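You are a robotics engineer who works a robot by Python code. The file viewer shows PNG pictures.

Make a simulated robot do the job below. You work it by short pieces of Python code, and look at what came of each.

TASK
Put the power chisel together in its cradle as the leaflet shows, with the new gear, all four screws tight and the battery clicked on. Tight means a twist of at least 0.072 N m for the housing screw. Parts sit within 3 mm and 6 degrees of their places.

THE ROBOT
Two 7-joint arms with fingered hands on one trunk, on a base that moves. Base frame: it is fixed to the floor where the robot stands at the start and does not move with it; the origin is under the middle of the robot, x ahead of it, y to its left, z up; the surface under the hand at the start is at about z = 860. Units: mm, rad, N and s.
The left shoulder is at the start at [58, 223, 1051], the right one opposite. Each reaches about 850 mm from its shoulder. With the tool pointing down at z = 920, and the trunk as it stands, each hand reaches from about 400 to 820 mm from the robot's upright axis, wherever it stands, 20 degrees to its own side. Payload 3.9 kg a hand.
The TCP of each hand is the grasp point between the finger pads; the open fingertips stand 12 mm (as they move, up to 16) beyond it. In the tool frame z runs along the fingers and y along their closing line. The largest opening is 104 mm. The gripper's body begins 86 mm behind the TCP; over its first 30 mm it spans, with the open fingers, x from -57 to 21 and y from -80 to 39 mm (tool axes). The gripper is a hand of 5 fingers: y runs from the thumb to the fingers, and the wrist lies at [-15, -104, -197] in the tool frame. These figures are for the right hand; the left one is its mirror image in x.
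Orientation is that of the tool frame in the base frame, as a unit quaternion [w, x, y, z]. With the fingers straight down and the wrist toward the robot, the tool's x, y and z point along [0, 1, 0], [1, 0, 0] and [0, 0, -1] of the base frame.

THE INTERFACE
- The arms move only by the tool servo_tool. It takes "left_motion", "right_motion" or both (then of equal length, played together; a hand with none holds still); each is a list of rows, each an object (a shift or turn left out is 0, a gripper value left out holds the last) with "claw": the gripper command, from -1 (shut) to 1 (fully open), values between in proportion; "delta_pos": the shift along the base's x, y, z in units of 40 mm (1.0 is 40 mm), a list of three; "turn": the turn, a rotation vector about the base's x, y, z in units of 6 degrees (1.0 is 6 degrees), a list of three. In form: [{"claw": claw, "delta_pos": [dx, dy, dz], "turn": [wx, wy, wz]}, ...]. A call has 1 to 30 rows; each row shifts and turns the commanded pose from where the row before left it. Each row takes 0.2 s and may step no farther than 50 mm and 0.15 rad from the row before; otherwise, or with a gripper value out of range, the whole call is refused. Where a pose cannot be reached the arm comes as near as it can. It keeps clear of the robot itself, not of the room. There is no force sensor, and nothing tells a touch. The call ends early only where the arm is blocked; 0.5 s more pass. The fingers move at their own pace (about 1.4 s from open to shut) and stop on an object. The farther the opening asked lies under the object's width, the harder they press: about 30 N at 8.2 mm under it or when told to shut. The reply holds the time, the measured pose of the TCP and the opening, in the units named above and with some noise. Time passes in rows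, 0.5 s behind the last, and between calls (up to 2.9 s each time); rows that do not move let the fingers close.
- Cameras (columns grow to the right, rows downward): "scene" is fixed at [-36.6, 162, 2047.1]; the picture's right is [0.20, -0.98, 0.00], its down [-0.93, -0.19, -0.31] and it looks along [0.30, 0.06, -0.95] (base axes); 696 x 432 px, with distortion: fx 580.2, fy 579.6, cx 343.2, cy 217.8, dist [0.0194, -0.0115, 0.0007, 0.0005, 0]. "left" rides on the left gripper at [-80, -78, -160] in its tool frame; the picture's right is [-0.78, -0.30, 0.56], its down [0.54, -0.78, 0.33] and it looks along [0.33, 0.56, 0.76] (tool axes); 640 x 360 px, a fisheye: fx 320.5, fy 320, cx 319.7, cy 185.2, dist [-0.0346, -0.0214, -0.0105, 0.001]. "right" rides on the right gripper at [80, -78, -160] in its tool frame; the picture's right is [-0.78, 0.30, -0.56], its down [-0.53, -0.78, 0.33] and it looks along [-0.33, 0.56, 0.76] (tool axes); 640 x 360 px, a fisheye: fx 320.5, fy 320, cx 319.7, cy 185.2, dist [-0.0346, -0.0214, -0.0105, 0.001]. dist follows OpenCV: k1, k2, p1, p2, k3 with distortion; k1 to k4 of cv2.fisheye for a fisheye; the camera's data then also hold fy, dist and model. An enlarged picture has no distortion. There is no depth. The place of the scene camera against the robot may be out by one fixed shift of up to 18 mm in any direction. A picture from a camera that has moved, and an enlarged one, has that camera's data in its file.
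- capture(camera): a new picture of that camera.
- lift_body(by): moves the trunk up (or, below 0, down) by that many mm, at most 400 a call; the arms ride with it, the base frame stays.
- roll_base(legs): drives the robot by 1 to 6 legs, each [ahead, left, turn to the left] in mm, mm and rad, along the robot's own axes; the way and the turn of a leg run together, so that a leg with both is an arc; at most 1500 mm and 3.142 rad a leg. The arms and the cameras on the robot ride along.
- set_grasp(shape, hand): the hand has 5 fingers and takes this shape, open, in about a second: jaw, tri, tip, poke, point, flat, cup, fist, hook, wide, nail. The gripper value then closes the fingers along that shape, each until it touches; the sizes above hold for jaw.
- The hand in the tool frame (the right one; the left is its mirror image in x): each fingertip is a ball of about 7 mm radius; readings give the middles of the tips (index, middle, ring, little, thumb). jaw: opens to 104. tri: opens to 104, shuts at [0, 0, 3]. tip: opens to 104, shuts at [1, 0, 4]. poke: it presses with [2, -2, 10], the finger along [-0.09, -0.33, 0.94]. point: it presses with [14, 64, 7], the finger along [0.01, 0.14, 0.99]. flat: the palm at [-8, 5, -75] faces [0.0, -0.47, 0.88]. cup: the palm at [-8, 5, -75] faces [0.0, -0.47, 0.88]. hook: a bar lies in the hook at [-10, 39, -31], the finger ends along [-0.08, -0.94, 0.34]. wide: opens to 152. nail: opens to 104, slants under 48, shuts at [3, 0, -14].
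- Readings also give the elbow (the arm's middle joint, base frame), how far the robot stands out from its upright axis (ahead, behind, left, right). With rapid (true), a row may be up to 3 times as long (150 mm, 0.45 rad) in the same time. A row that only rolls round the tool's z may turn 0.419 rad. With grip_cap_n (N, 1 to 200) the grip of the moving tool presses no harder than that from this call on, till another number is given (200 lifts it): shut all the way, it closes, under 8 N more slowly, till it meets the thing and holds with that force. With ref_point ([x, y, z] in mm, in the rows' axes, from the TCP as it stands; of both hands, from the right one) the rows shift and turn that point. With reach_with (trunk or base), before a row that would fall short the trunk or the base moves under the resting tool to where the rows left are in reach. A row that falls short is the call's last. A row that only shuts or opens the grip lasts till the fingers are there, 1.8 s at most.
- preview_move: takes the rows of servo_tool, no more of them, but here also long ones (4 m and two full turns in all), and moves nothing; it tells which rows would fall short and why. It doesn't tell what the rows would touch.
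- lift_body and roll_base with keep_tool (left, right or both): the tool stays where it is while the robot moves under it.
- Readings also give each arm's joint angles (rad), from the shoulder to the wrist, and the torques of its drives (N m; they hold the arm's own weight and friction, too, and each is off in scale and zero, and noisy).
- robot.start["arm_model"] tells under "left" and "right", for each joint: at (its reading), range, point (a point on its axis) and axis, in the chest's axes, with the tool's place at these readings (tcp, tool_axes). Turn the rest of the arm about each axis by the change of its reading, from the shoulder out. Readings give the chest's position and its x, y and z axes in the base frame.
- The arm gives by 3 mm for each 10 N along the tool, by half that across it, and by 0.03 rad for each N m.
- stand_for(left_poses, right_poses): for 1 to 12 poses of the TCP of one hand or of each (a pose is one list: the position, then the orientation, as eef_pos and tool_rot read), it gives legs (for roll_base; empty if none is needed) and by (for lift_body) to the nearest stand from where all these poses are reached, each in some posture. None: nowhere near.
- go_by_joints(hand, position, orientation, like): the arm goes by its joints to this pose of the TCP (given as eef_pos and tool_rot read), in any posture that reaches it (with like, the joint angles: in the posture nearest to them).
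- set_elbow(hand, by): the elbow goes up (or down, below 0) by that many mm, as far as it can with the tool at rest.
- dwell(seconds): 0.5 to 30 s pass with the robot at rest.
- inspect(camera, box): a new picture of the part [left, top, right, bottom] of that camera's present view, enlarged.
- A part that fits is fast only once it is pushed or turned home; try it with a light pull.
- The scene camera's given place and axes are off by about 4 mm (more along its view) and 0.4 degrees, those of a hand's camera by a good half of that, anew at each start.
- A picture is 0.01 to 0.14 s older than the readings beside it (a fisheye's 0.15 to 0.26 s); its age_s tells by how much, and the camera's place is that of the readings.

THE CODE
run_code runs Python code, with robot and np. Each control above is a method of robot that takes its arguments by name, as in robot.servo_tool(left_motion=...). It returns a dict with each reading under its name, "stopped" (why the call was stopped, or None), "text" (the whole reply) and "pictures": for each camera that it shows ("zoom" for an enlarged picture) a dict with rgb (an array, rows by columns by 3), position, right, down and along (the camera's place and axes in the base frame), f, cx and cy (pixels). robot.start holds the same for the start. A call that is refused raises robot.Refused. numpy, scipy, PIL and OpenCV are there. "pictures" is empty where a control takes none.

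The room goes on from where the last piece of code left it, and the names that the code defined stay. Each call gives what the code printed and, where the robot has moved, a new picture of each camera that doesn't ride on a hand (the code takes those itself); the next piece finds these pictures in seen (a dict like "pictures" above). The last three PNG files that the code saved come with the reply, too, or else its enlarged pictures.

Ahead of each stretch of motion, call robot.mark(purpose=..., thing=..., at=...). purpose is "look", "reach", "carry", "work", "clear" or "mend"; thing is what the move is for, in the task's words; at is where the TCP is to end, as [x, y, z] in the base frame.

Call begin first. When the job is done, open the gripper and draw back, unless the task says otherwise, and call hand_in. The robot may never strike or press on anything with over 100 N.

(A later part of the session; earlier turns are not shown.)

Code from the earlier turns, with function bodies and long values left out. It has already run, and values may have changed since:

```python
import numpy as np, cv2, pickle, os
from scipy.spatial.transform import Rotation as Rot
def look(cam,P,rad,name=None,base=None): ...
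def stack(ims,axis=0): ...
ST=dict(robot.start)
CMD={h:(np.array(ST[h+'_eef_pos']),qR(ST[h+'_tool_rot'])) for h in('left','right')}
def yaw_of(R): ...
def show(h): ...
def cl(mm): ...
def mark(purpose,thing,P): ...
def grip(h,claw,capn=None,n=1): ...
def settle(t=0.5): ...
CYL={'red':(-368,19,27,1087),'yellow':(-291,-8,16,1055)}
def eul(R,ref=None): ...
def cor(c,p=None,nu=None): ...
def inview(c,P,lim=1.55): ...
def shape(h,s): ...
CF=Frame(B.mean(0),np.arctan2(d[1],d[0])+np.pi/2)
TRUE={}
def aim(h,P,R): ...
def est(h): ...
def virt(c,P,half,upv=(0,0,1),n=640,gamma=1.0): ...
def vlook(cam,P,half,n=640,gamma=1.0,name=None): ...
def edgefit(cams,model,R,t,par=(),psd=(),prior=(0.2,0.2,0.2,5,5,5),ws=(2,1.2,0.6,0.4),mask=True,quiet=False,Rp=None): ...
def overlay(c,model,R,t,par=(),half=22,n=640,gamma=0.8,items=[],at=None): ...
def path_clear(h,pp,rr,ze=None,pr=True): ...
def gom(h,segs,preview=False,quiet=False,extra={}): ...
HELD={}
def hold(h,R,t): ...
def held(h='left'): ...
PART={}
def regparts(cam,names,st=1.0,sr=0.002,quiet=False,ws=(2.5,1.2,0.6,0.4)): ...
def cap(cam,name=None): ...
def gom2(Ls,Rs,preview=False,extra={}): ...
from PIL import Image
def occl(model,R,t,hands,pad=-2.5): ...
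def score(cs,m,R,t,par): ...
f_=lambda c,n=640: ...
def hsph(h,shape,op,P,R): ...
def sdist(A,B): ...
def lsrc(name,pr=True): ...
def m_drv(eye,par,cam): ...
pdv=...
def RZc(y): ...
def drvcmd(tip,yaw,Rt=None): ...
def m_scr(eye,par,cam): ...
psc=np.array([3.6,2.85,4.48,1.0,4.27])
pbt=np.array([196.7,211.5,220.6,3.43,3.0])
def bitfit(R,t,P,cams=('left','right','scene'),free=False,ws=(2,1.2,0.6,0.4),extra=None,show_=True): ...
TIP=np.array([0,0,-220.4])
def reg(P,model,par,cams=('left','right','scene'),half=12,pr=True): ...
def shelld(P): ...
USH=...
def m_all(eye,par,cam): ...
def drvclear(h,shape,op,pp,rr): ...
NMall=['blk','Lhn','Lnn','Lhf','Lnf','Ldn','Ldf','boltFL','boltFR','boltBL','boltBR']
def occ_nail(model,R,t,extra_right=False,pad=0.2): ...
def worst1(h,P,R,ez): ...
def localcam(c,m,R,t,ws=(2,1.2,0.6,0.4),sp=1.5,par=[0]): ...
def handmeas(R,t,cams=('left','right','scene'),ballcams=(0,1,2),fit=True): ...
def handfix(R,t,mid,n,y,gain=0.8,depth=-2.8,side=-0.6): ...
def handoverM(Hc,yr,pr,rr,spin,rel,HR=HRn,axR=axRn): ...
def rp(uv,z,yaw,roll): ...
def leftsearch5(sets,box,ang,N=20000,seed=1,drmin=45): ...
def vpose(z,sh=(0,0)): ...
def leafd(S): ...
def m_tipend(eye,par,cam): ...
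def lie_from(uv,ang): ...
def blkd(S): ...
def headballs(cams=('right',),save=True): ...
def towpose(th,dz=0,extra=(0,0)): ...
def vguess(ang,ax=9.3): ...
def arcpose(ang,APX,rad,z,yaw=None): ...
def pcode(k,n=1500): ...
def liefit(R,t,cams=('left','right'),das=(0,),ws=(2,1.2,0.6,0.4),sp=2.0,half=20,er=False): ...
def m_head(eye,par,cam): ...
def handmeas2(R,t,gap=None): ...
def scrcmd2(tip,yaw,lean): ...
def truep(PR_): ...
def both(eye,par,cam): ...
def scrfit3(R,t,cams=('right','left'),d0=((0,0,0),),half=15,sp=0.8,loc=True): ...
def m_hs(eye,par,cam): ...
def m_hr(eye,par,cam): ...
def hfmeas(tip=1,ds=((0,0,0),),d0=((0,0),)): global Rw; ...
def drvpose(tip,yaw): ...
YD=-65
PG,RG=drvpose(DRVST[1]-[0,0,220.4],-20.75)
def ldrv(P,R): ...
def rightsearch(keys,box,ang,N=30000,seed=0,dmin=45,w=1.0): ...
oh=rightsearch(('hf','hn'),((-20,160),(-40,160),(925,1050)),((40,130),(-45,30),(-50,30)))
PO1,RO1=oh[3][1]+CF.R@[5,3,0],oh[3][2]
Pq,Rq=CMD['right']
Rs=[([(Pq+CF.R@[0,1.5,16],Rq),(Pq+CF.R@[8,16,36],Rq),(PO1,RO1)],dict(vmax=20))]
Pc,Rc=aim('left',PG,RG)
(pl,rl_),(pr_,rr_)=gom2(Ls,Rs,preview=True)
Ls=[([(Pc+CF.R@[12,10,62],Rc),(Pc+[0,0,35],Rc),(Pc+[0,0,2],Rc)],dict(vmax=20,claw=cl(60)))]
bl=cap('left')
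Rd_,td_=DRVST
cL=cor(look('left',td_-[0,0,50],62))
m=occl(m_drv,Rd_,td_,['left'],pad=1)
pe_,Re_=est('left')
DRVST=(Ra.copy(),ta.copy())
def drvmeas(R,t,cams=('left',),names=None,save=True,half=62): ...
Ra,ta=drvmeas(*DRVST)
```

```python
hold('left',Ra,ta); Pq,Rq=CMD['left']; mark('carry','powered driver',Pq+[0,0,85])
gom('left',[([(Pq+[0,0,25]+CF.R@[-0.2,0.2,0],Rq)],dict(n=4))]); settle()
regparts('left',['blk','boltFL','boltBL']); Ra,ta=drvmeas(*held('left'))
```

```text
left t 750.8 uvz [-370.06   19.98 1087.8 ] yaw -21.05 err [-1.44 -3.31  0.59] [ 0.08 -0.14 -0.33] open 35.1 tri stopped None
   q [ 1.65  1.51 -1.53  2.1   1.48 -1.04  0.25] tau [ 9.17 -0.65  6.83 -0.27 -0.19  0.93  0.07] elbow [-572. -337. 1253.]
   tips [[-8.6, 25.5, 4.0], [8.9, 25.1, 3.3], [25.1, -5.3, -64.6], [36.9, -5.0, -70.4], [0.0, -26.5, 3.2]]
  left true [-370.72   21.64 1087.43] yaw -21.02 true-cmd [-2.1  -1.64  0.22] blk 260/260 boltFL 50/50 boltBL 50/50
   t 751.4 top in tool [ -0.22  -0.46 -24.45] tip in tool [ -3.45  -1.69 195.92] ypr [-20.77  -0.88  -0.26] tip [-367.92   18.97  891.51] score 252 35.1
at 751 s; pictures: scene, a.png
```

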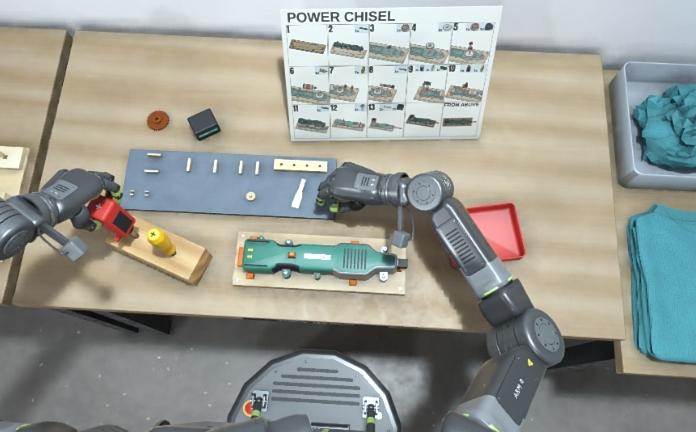

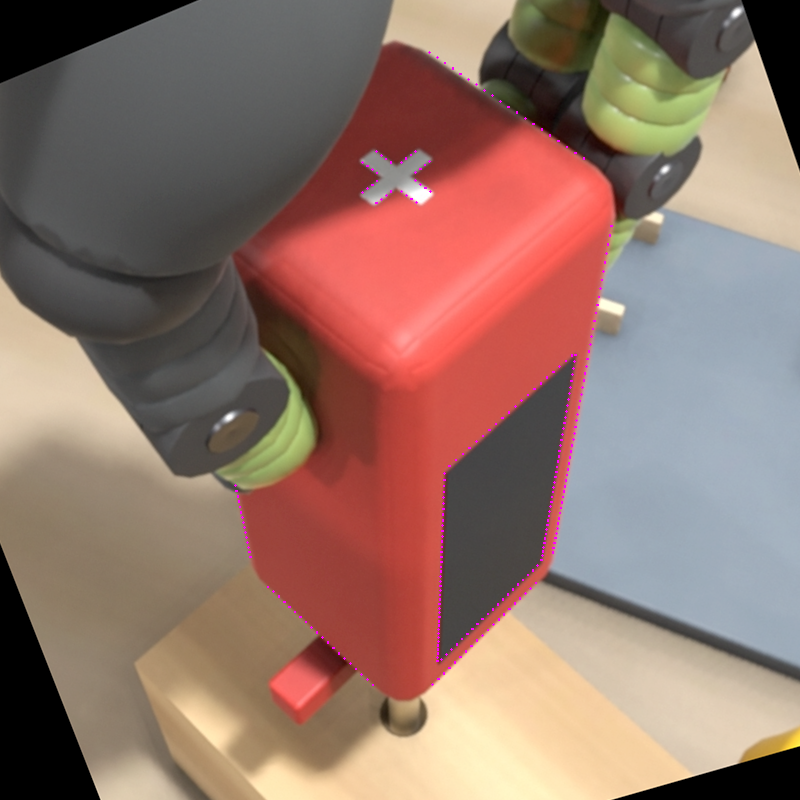

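```python
hold('left',Ra,ta); Pq,Rq=CMD['left']; CYL.pop('red',None)
HD={k:np.r_[USH[k][:2],USH[k][2]+7.9] for k in USH if k in('hf','hn','nf','nn')}
segs=[([(Pq+[0,0,48],Rq),drvcmd(CF.w([-345,48,955]),-25),drvcmd(CF.w([-280,72,955]),-36),drvcmd(CF.w([-160,66,948]),-54),drvcmd(HD['hf']+CF.R@[-3,4,24],YD),drvcmd(HD['hf']+CF.R@[0,0.5,11],YD)],dict(vmax=30))]
pl,rl_=gom('left',segs,preview=True); ol=path_clear('left',pl,rl_); tips=np.array([p+TRUE['left'][0]+r@(HELD['left'][1]+HELD['left'][0]@TIP) for p,r in zip(pl,rl_)]); print(CF.l(tips).round(0))
print('yellow',[round(float(np.hypot(*(CF.l(t_)[:2]-[-291,-8])))) for t_ in tips]); print('shell',shelld(tips).round(0))
SR_=hsph('right','tip',14,*est('right')); print([round(float(sdist(ldrv(p,r),SR_))) for p,r in zip(pl,rl_)])
```

```text
15 rows: every row is in reach
clr [ 88.  98. 120. 135. 133. 130. 128. 128. 130. 136. 144. 156. 170. 184. 189. 185.] 
margin [0.43 0.43 0.45 0.5  0.55 0.58 0.6  0.6  0.6  0.6  0.61 0.61 0.6  0.59 0.57 0.56] 
elbow z [1256. 1258. 1262. 1267. 1271. 1275. 1277. 1279. 1281. 1282. 1283. 1284. 1285. 1285. 1281. 1277.] 
q end [ 1.66  0.71 -1.48  1.95  1.59 -1.03  0.13]
[[-368.   19.  892.]
 [-368.   19.  906.]
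 [-368.   19.  935.]
 [-357.   35.  952.]
 [-336.   54.  955.]
 [-310.   66.  955.]
 [-282.   72.  955.]
 [-253.   72.  954.]
 [-224.   72.  953.]
 [-195.   70.  951.]
 [-166.   67.  949.]
 [-138.   61.  946.]
 [-111.   53.  944.]
 [ -84.   43.  939.]
 [ -68.   34.  929.]
 [ -67.   32.  919.]]
yellow [82, 82, 82, 79, 76, 76, 80, 89, 104, 124, 145, 168, 190, 213, 227, 228]
shell [216. 216. 217. 207. 188. 165. 140. 114.  88.  65.  47.  39.  31.  24.  14.  10.]
[338, 339, 343, 330, 306, 279, 251, 222, 194, 167, 139, 114, 92, 74, 66, 64]
at 751 s; pictures: scene
```

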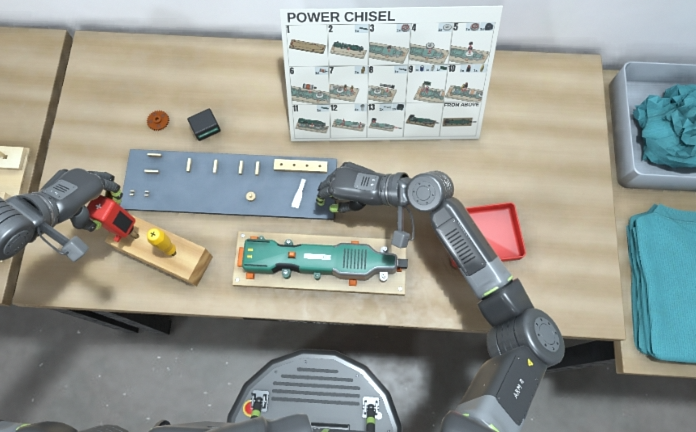

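```python
segs=[([(Pq+[0,0,30],Rq),(Pq+[0,0,58],Rq),drvcmd(CF.w([-345,48,962]),-25),drvcmd(CF.w([-280,72,960]),-36),drvcmd(CF.w([-160,66,950]),-54),drvcmd(HD['hf']+CF.R@[-3,4,24],YD),drvcmd(HD['hf']+CF.R@[0,0.5,11],YD)],dict(vmax=28))]
mark('carry','powered driver',segs[0][0][-1][0]); gom('left',segs); settle()
bl=cap('left'); print([k for k in NMall if inview(cor(bl),PART[k][1],1.9)]); f_(bl,600).save('c.png')
LN=['blk','boltFL','boltBL','Ldn','Ldf']; regparts('left',LN); RN=['Ldn','Ldf','boltFL','boltBL','Lhn','Lhf']; regparts('right',RN)
Ra,ta=drvmeas(*held('left'))
stack([Image.fromarray(vlook(c,HD['hf']+[0,0,8],h_)['rgb']) for c,h_ in(('left',20),('right',24),('scene',24))],1).save('b.png')
```

```text
left t 755.7 uvz [ -66.75   30.97 1113.6 ] yaw -65.14 err [-2.9  -3.22 -1.15] [-0.09 -0.28 -0.2 ] open 34.9 tri stopped None
   q [ 1.7   0.72 -1.52  1.97  1.61 -1.    0.14] tau [14.84  0.5   7.23 -1.13 -0.04  0.9  -0.05] elbow [-446. -115. 1284.]
   tips [[-9.2, 24.1, 4.1], [8.3, 25.1, 3.7], [25.1, -5.3, -64.6], [36.9, -5.0, -70.4], [-0.7, -26.1, 3.4]]
['blk', 'Lhn', 'Lnn', 'Lhf', 'Lnf', 'Ldn', 'Ldf', 'boltFL', 'boltFR', 'boltBL', 'boltBR']
  left true [ -65.21   32.37 1114.48] yaw -65.12 true-cmd [-1.36 -1.83 -0.27] blk 40/50 boltFL 47/50 boltBL 40/50 Ldn 6/29 Ldf 8/27
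  right true [ 12.14  99.06 956.49] yaw 72.95 true-cmd [ 1.9   1.78 -0.93] Ldn 18/21 Ldf 13/18 boltFL 26/39 boltBL 11/17 Lhn 64/103 Lhf 72/111
   t 756.2 top in tool [ -1.28  -1.24 -25.03] tip in tool [ -1.78  -0.49 195.36] ypr [-64.94   0.62   0.67] tip [-64.52  33.56 919.11] score 251 34.9
at 756 s; pictures: scene, c.png, a.png, b.png
```

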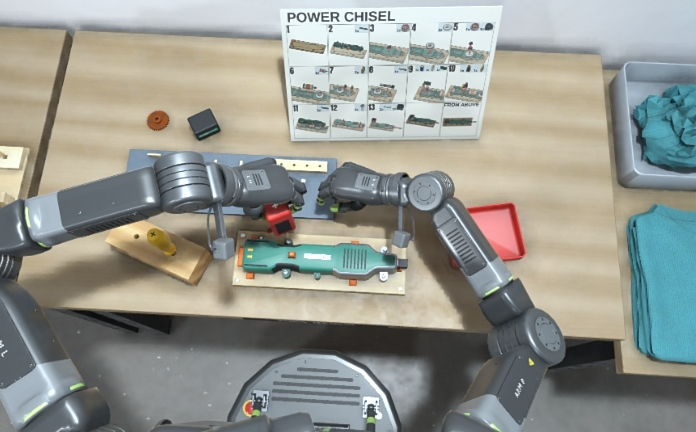

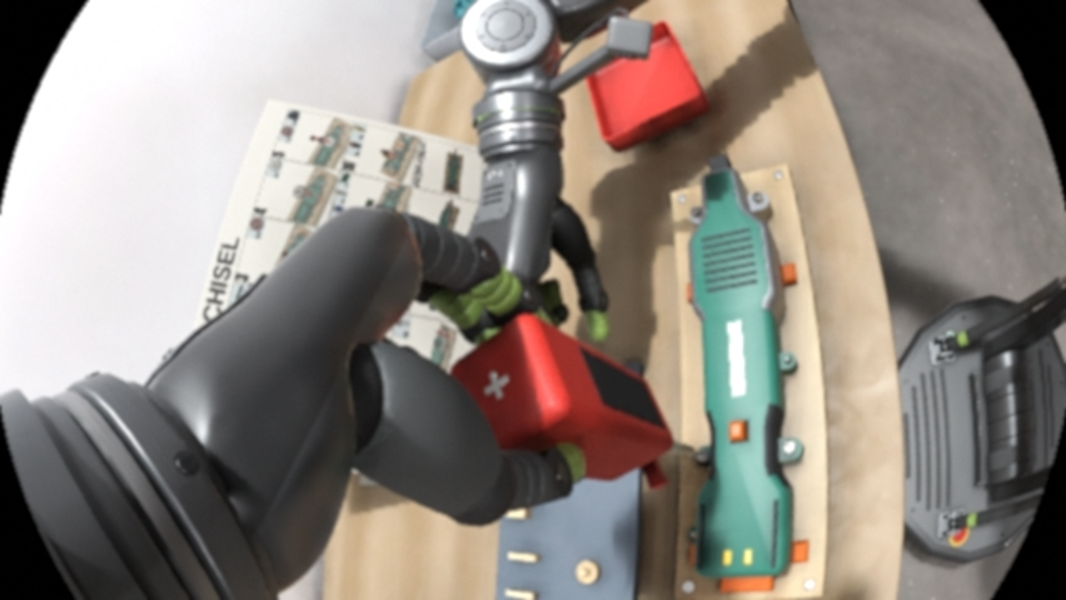

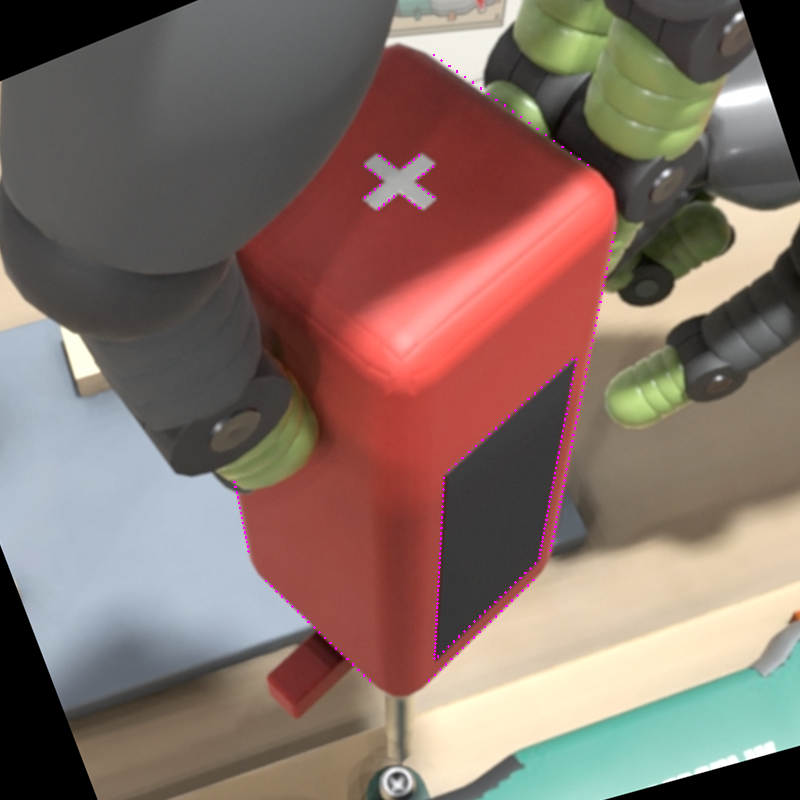

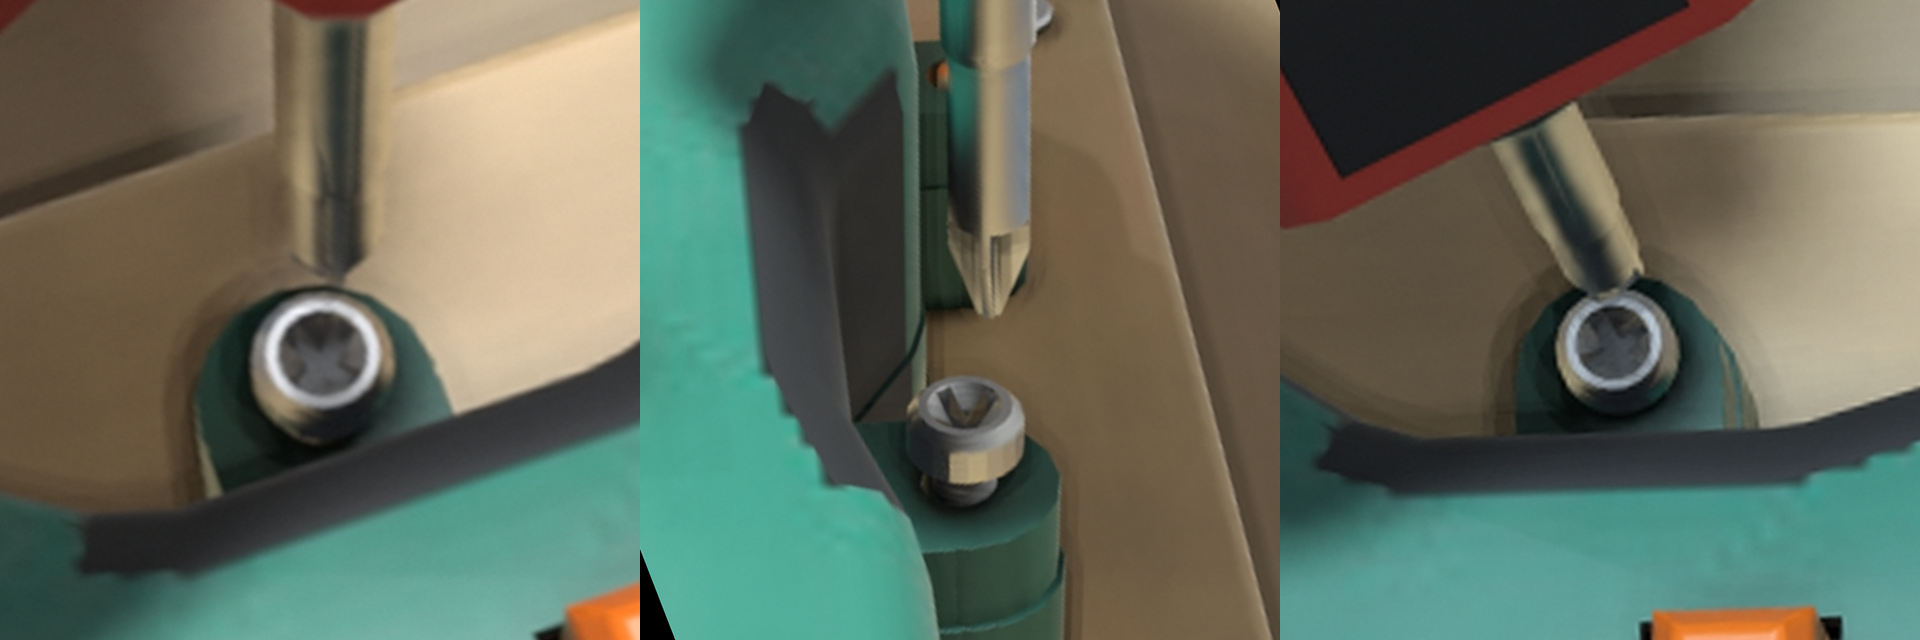

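```python
reg(HD['hf'],m_scr,psc); Ra,ta=bitfit(Ra,ta,HD['hf'])
_=lsrc('m_scr'); _=lsrc('m_bit'); _=lsrc('m_two')
```

```text
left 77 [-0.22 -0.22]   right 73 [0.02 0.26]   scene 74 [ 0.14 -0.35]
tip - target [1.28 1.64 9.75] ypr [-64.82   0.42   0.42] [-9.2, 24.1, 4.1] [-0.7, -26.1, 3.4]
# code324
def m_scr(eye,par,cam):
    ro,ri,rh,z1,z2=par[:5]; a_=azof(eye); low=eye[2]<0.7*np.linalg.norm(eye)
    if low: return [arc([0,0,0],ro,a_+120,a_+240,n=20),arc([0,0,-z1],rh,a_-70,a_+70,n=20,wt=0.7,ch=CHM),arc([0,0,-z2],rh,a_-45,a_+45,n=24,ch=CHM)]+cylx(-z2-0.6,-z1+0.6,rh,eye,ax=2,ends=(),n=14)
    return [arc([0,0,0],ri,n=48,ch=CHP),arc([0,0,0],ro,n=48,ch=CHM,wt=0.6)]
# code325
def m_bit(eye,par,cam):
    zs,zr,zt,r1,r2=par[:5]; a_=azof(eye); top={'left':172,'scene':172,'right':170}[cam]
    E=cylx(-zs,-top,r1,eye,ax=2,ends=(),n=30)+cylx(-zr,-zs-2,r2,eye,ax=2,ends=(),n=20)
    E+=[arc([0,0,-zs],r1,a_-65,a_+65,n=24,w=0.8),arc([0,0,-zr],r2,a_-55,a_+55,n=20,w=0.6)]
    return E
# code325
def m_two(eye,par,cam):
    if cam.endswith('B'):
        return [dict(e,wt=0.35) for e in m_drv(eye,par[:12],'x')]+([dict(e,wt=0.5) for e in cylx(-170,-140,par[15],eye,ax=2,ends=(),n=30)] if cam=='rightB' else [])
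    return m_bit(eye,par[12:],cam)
at 756 s; pictures: a.png
```

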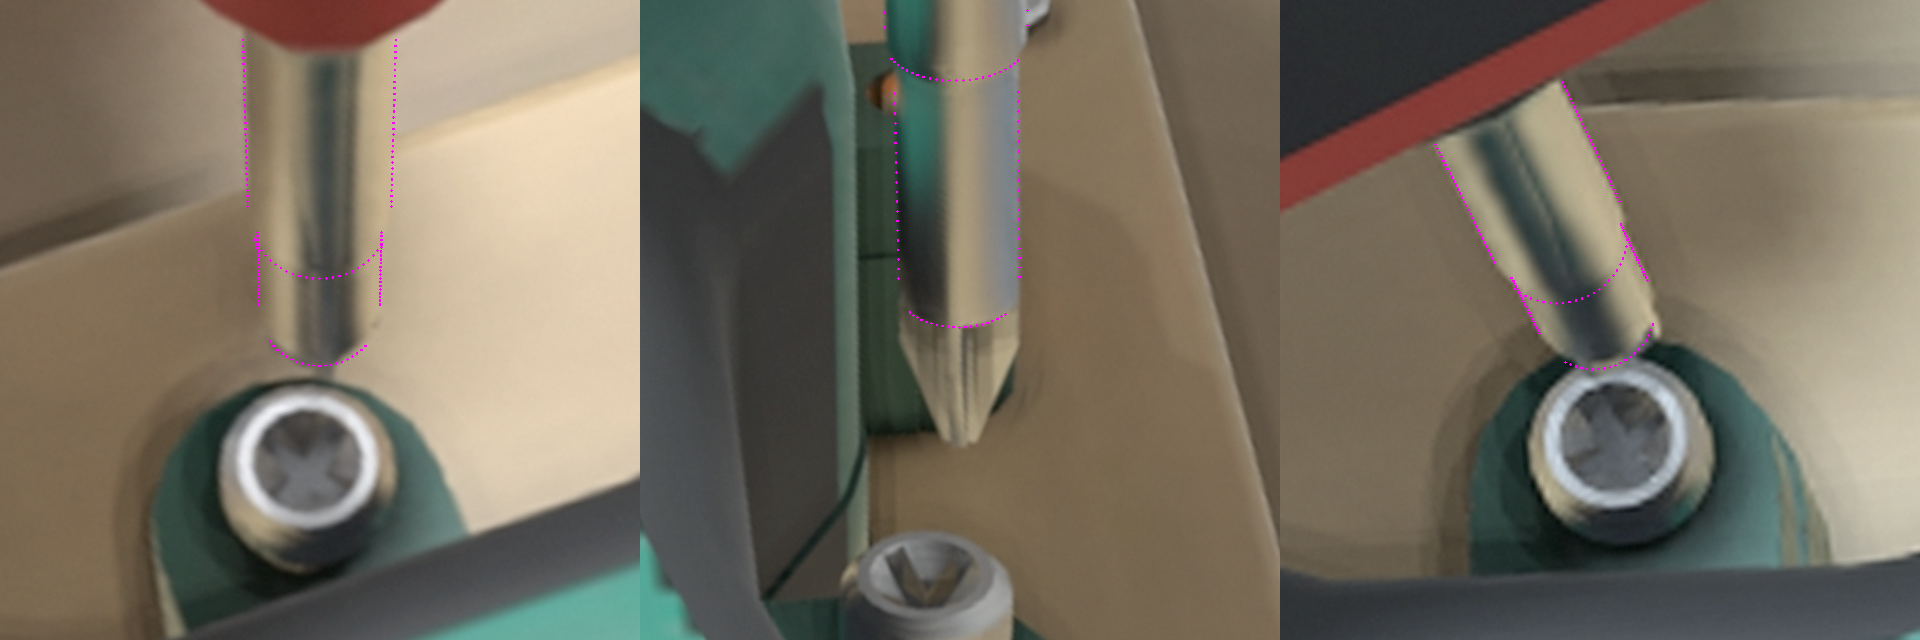

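```python
LN=['boltFL','boltBL','boltFR','boltBR','blk']
def tipgo(R,t,P,dz,gain=0.9,rg=0.8,vz=4.0,n0=None,wait=0.5):
    hold('left',R,t); tp=t+R@TIP; e=P-tp; e[2]=0; Rd=RZc(eul(R)[0]); Rd=Rot.from_rotvec(rg*Rot.from_matrix(Rd@R.T).as_rotvec()).as_matrix()@R
    d1=max(0,min(dz,(tp[2]-P[2])-2)*0.6) if n0 is None else 0
    P1,R1=drvcmd(tp+gain*e,0,Rd); segs=[([(P1-[0,0,d1],R1)],dict(n=n0 or 2))]
    if dz!=d1: segs.append(([(P1-[0,0,dz],R1)],dict(n=max(1,int(round(abs(dz-d1)/vz))),ease=False)))
    gom('left',segs,quiet=True)
    if wait: settle(wait)
    regparts('left',LN,quiet=True); return held('left')
mark('reach','housing screw',CMD['left'][0]-[0,0,12])
Ra,ta=tipgo(Ra,ta,HD['hf'],8.2); reg(HD['hf'],m_scr,psc); Ra,ta=bitfit(Ra,ta,HD['hf']); show('left')
```

```text
left 54 [-0.55 -0.29]   right 68 [0.17 1.14]   scene 51 [ 0.12 -0.31]
tip - target [-0.4  -0.35  2.29] ypr [-64.89   0.14  -0.05] [-9.2, 24.1, 4.1] [-0.7, -26.1, 3.4]
left t 757.7 uvz [ -66.23   31.1  1107.2 ] yaw -65.14 err [-1.8  -3.15  0.65] [-0.05 -0.05 -0.19] open 34.9 tri stopped None
   q [ 1.71  0.72 -1.55  1.97  1.61 -0.99  0.13] tau [14.98  0.06  7.27 -1.2  -0.08  0.93 -0.03] elbow [-448. -115. 1284.]
   tips [[-9.2, 24.1, 4.1], [8.3, 25.1, 3.7], [25.1, -5.3, -64.6], [36.9, -5.0, -70.4], [-0.7, -26.1, 3.4]]
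at 758 s; pictures: scene, a.png
```

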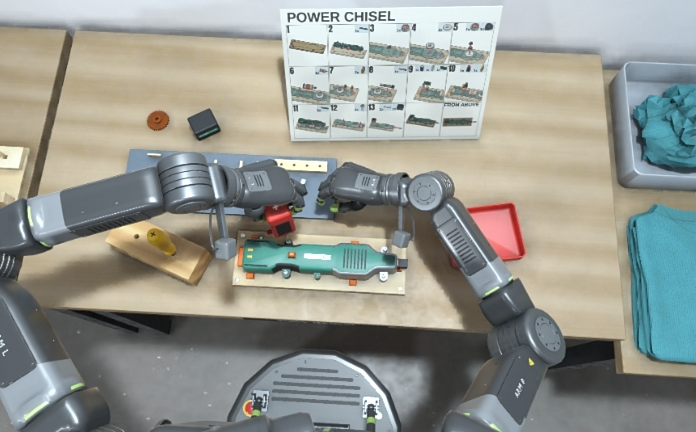

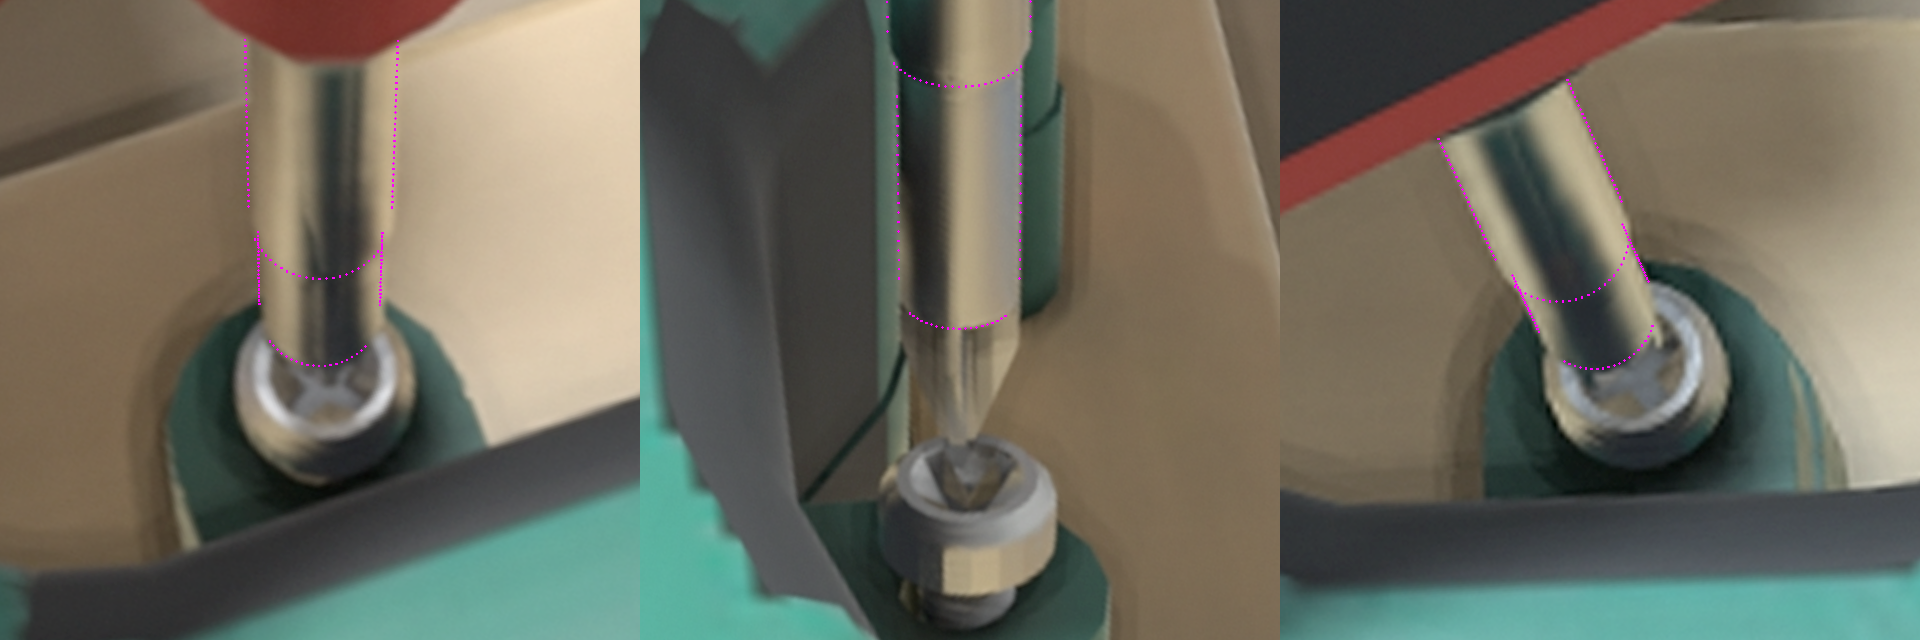

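```python
mark('work','housing screw',CMD['left'][0]-[0,0,12])
Ra,ta=tipgo(Ra,ta,HD['hf'],5.3,gain=0.7,rg=0,n0=1,vz=2.7); show('left'); print('cmd',CF.l(CMD['left'][0]))
def views3(k,z=4,half=(14,14,14),n=640): return stack([Image.fromarray(vlook(c,USH[k]+[0,0,z],h_,n=n)['rgb']) for c,h_ in zip(('left','right','scene'),half)],1)
views3('hf',9).save('a.png')
```

```text
left t 759.0 uvz [ -67.15   31.03 1102.6 ] yaw -65.14 err [-3.   -3.47  1.35] [-0.05 -0.05 -0.19] open 34.6 tri stopped None
   q [ 1.7   0.72 -1.55  1.97  1.6  -0.99  0.13] tau [14.74 -0.33  6.45 -0.78 -0.08  0.75  0.02] elbow [-448. -116. 1284.]
   tips [[-9.2, 24.1, 4.1], [8.3, 25.1, 3.7], [25.1, -5.3, -64.6], [36.9, -5.0, -70.4], [-0.7, -26.1, 3.4]]
cmd [ -64.15   34.49 1101.25]
at 759 s; pictures: scene, a.png
```

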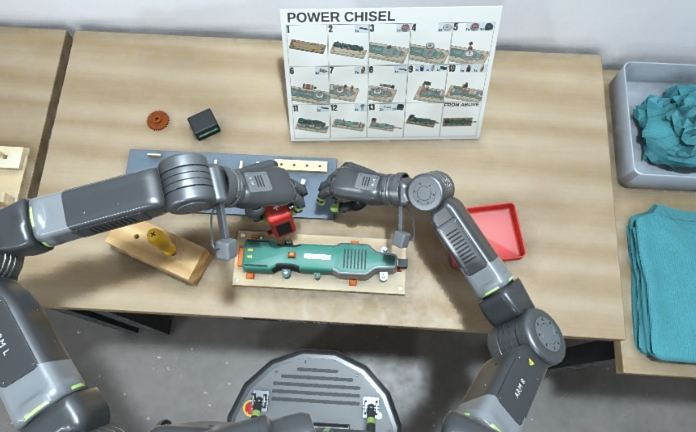

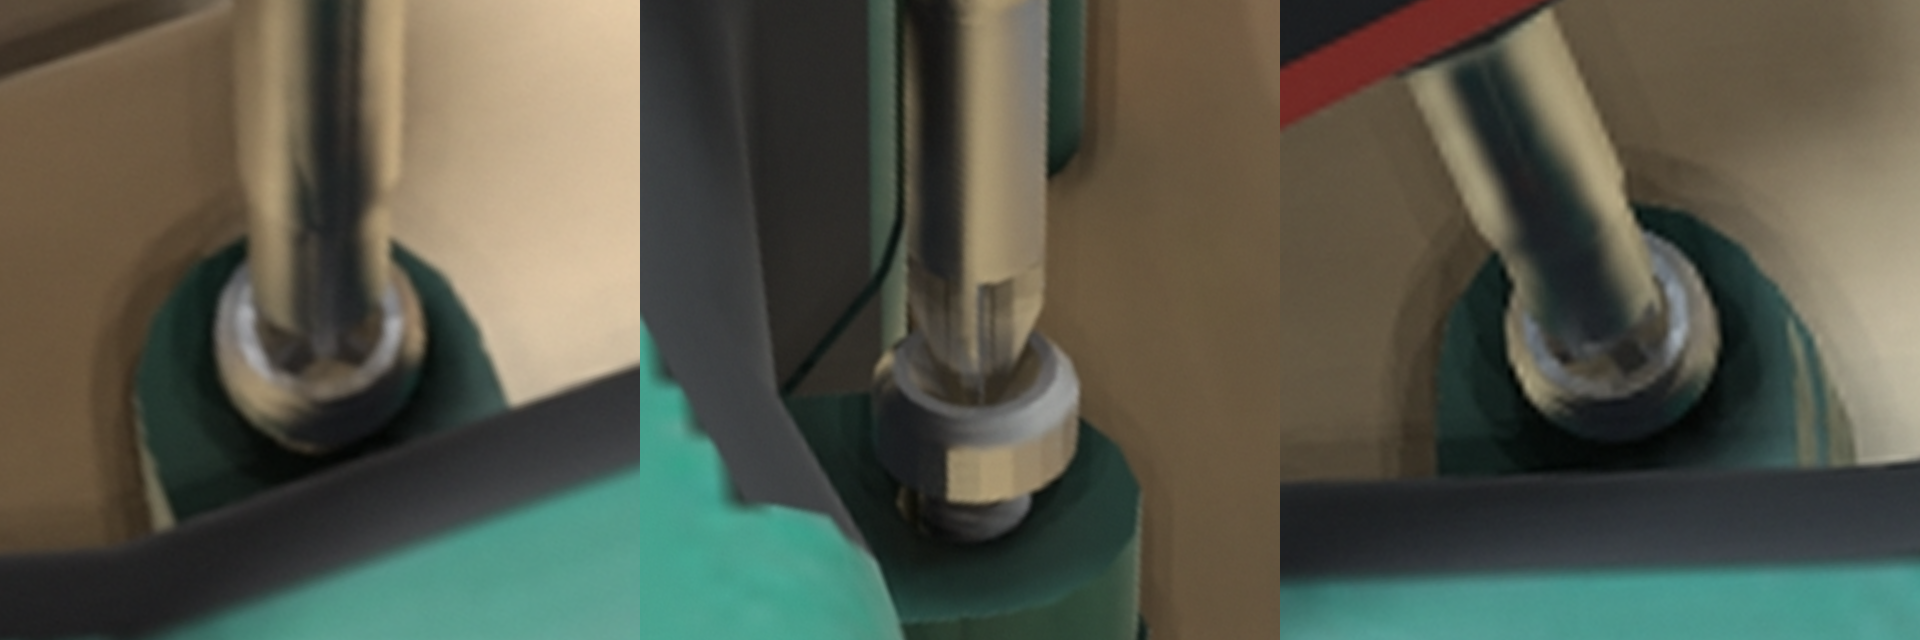

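```python
def rv(k,half=11,n=470,z=7): return Image.fromarray(vlook('right',USH[k]+[0,0,z],half,n=n,gamma=0.8)['rgb'])
Pq,Rq=CMD['left']; ZSEAT=Pq[2]; I=[rv('hf')]
gom('left',[([(Pq-[0,0,5.0],Rq)],dict(n=2,ease=False))]); I.append(rv('hf')); settle(); I.append(rv('hf')); show('left'); settle(); I.append(rv('hf')); show('left')
stack(I,1).save('a.png')
```

```text
left t 759.9 uvz [ -65.92   32.57 1100.9 ] yaw -65.03 err [-1.77 -1.92  4.65] [ 0.06 -0.03 -0.08] open 35.7 tri stopped None
   q [ 1.69  0.72 -1.55  1.96  1.6  -0.98  0.13] tau [10.82 -0.67  3.32 -0.78 -0.07 -0.22 -0.19] elbow [-447. -116. 1281.]
   tips [[-9.2, 24.1, 4.1], [8.3, 25.1, 3.7], [25.1, -5.3, -64.6], [36.9, -5.0, -70.4], [-0.7, -26.1, 3.4]]
left t 761.1 uvz [ -66.34   33.84 1099.8 ] yaw -65.14 err [-2.19 -0.65  3.55] [-0.16 -0.06 -0.19] open 36.0 tri stopped None
   q [ 1.69  0.72 -1.55  1.97  1.6  -0.98  0.13] tau [11.38  0.22  3.68 -0.42 -0.13 -0.05 -0.08] elbow [-445. -113. 1279.]
   tips [[-7.6, 24.8, 4.5], [8.4, 25.9, 3.6], [25.1, -5.3, -64.6], [36.9, -5.0, -70.4], [-0.7, -26.1, 3.4]]
left t 762.3 uvz [ -66.95   33.12 1100.1 ] yaw -65.14 err [-2.8  -1.37  3.85] [-0.16 -0.06 -0.19] open 36.0 tri stopped None
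   q [ 1.69  0.72 -1.56  1.97  1.6  -0.98  0.13] tau [12.    0.21  4.28 -0.69 -0.1   0.02 -0.1 ] elbow [-445. -113. 1279.]
   tips [[-7.6, 24.8, 4.5], [8.4, 25.9, 3.6], [25.1, -5.3, -64.6], [36.9, -5.0, -70.4], [-0.7, -26.1, 3.4]]
at 763 s; pictures: scene, a.png
```

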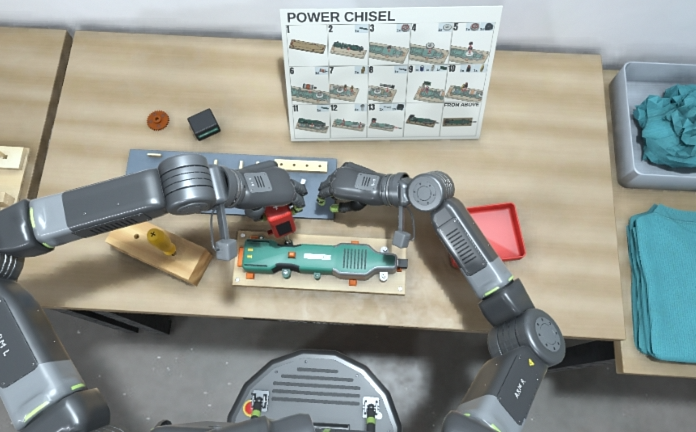

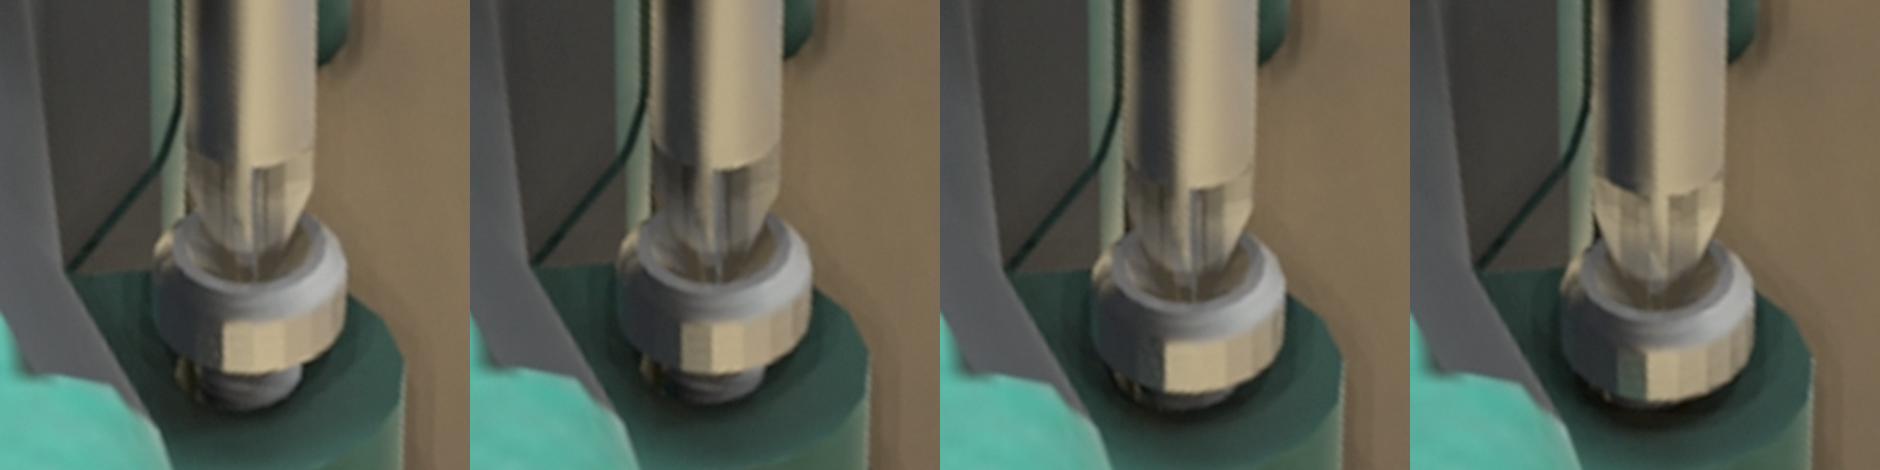

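```python
Pq,Rq=CMD['left']; I=[rv('hf')]
gom('left',[([(Pq-[0,0,4.5],Rq)],dict(n=5,ease=False))]); I.append(rv('hf')); settle(1.0); I.append(rv('hf')); show('left'); settle(1.0); I.append(rv('hf')); show('left')
stack(I,1).save('a.png')
```

```text
left t 767.7 uvz [ -65.83   32.46 1097.4 ] yaw -65.14 err [-1.68 -2.04  5.65] [ 0.08 -0.14 -0.19] open 35.9 tri stopped None
   q [ 1.68  0.72 -1.56  1.97  1.59 -0.97  0.13] tau [10.48  0.37  2.91 -0.47 -0.08 -0.37 -0.16] elbow [-446. -116. 1281.]
   tips [[-7.6, 24.8, 4.5], [8.4, 25.9, 3.6], [25.1, -5.3, -64.6], [36.9, -5.0, -70.4], [0.8, -26.0, 3.0]]
left t 769.3 uvz [ -66.7    32.78 1096.8 ] yaw -64.89 err [-2.55 -1.71  5.05] [-0.03 -0.16  0.06] open 35.4 tri stopped None
   q [ 1.68  0.72 -1.56  1.97  1.58 -0.97  0.14] tau [11.6  -0.47  3.75 -0.01 -0.11 -0.02 -0.22] elbow [-446. -115. 1280.]
   tips [[-8.0, 26.2, 3.6], [8.3, 25.2, 3.6], [25.1, -5.3, -64.6], [36.9, -5.0, -70.4], [0.2, -25.0, 2.2]]
left t 771.0 uvz [ -66.67   32.27 1096.4 ] yaw -65.03 err [-2.52 -2.22  4.65] [-0.03 -0.16 -0.08] open 36.0 tri stopped None
   q [ 1.68  0.72 -1.56  1.97  1.59 -0.97  0.14] tau [11.68 -0.1   4.21 -0.79 -0.1  -0.05 -0.16] elbow [-446. -115. 1280.]
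   tips [[-8.9, 24.9, 4.0], [8.7, 25.5, 4.1], [25.1, -5.3, -64.6], [36.9, -5.0, -70.4], [1.7, -26.5, 2.8]]
at 772 s; pictures: scene, a.png
```

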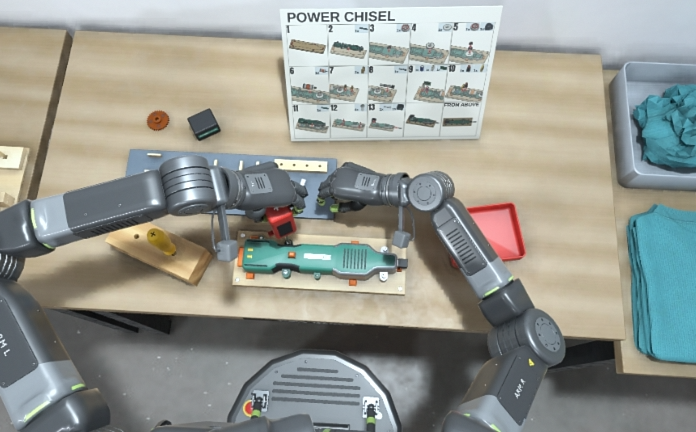

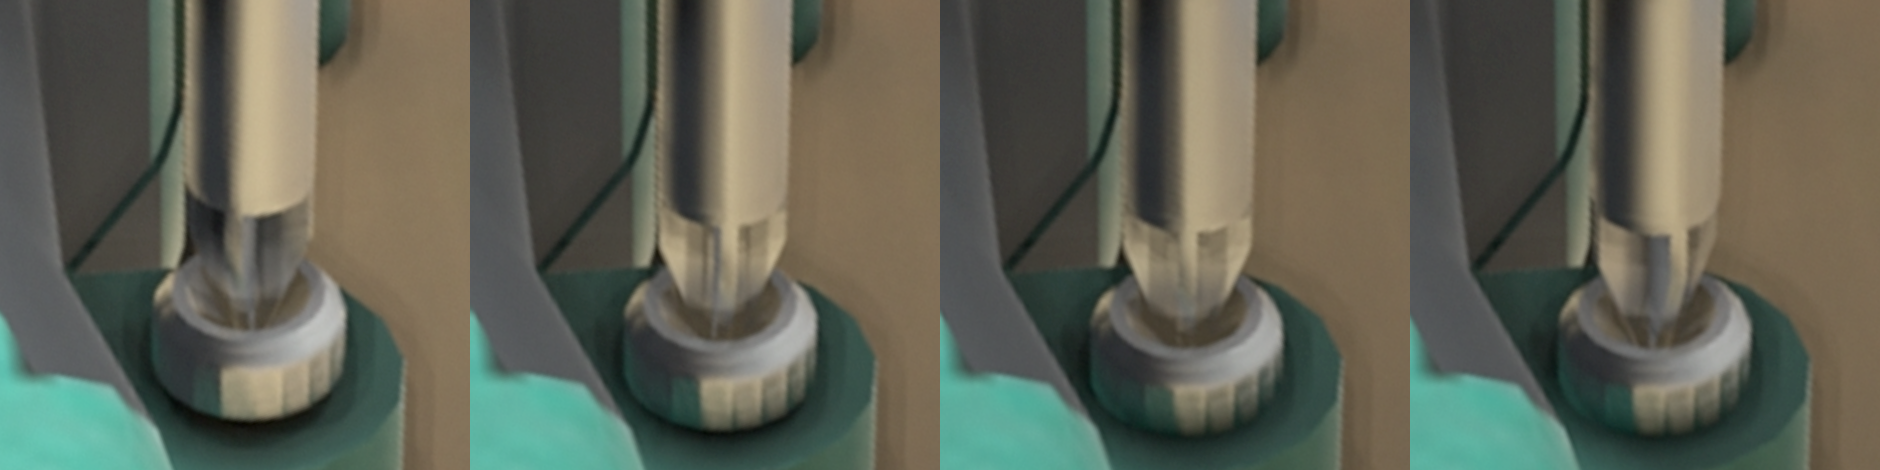

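```python
I=[]; J=[]; T_=[]
for i in range(4):
    I.append(rv('hf',half=8,z=6)); J.append(Image.fromarray(vlook('left',USH['hf']+[0,0,5],8,n=470,gamma=0.8)['rgb'])); 
    if i<3: settle(0.5); T_.append((ST['time'],ST['left_joint torques'],round(ST['left_eef_pos'][2],1)))
print(T_); stack([stack(I,1),stack(J,1)],0).save('a.png')
```

```text
[(775.2, [11.75, -0.08, 4.38, -0.85, -0.08, 0.11, -0.12], 1095.0), (777.0, [12.06, 0.04, 4.53, -0.45, -0.17, 0.23, -0.16], 1094.6), (778.4, [11.9, -0.39, 3.86, -0.53, 0.04, -0.04, -0.12], 1095.3)]
at 779 s; pictures: scene, a.png
```

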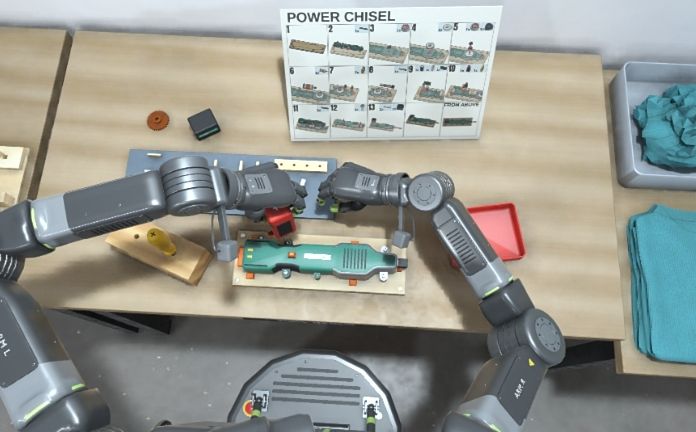

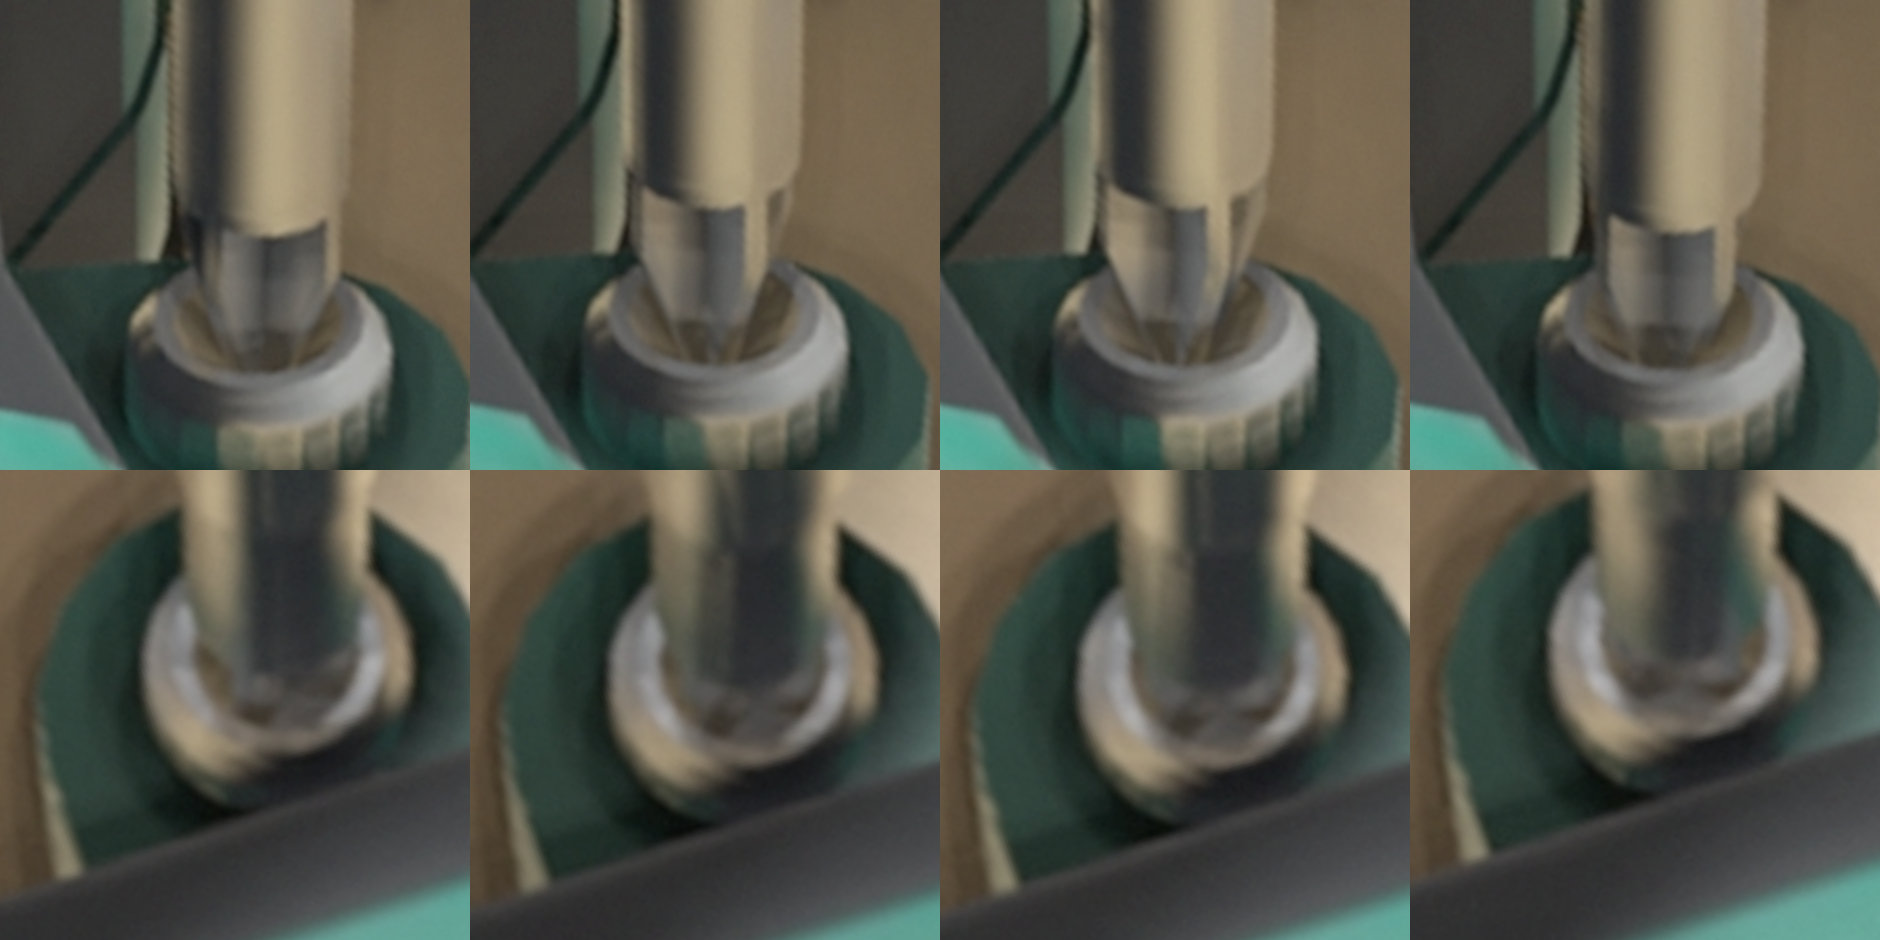

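```python
Pq,Rq=CMD['left']; I=[]; T_=[]
def stamp(): T_.append((ST['time'],ST['left_joint torques'],round(ST['left_eef_pos'][2]-CMD['left'][0][2],1),round(ST['left_eef_pos'][2],1)))
gom('left',[([(Pq-[0,0,5.5],Rq)],dict(n=2,ease=False))],quiet=True); stamp()
for i in range(4):
    I.append(Image.fromarray(virt(cor(look('right',USH['hf']+[0,0,6],10,base=br_ if i else None) if False else look('right',USH['hf']+[0,0,6],10)),USH['hf']+[0,0,6],8,n=470,gamma=0.8)['rgb']))
    if i==1: settle(0.5); stamp()
for x in T_: print(x)
stack(I,1).save('a.png')
```

```text
(781.6, [9.07, -0.8, 1.04, -0.13, -0.02, -0.86, -0.18], np.float64(8.3), 1094.5)
(783.4, [10.22, -0.75, 1.6, 0.38, 0.02, -0.5, -0.41], np.float64(6.6), 1092.8)
at 785 s; pictures: scene, a.png
```

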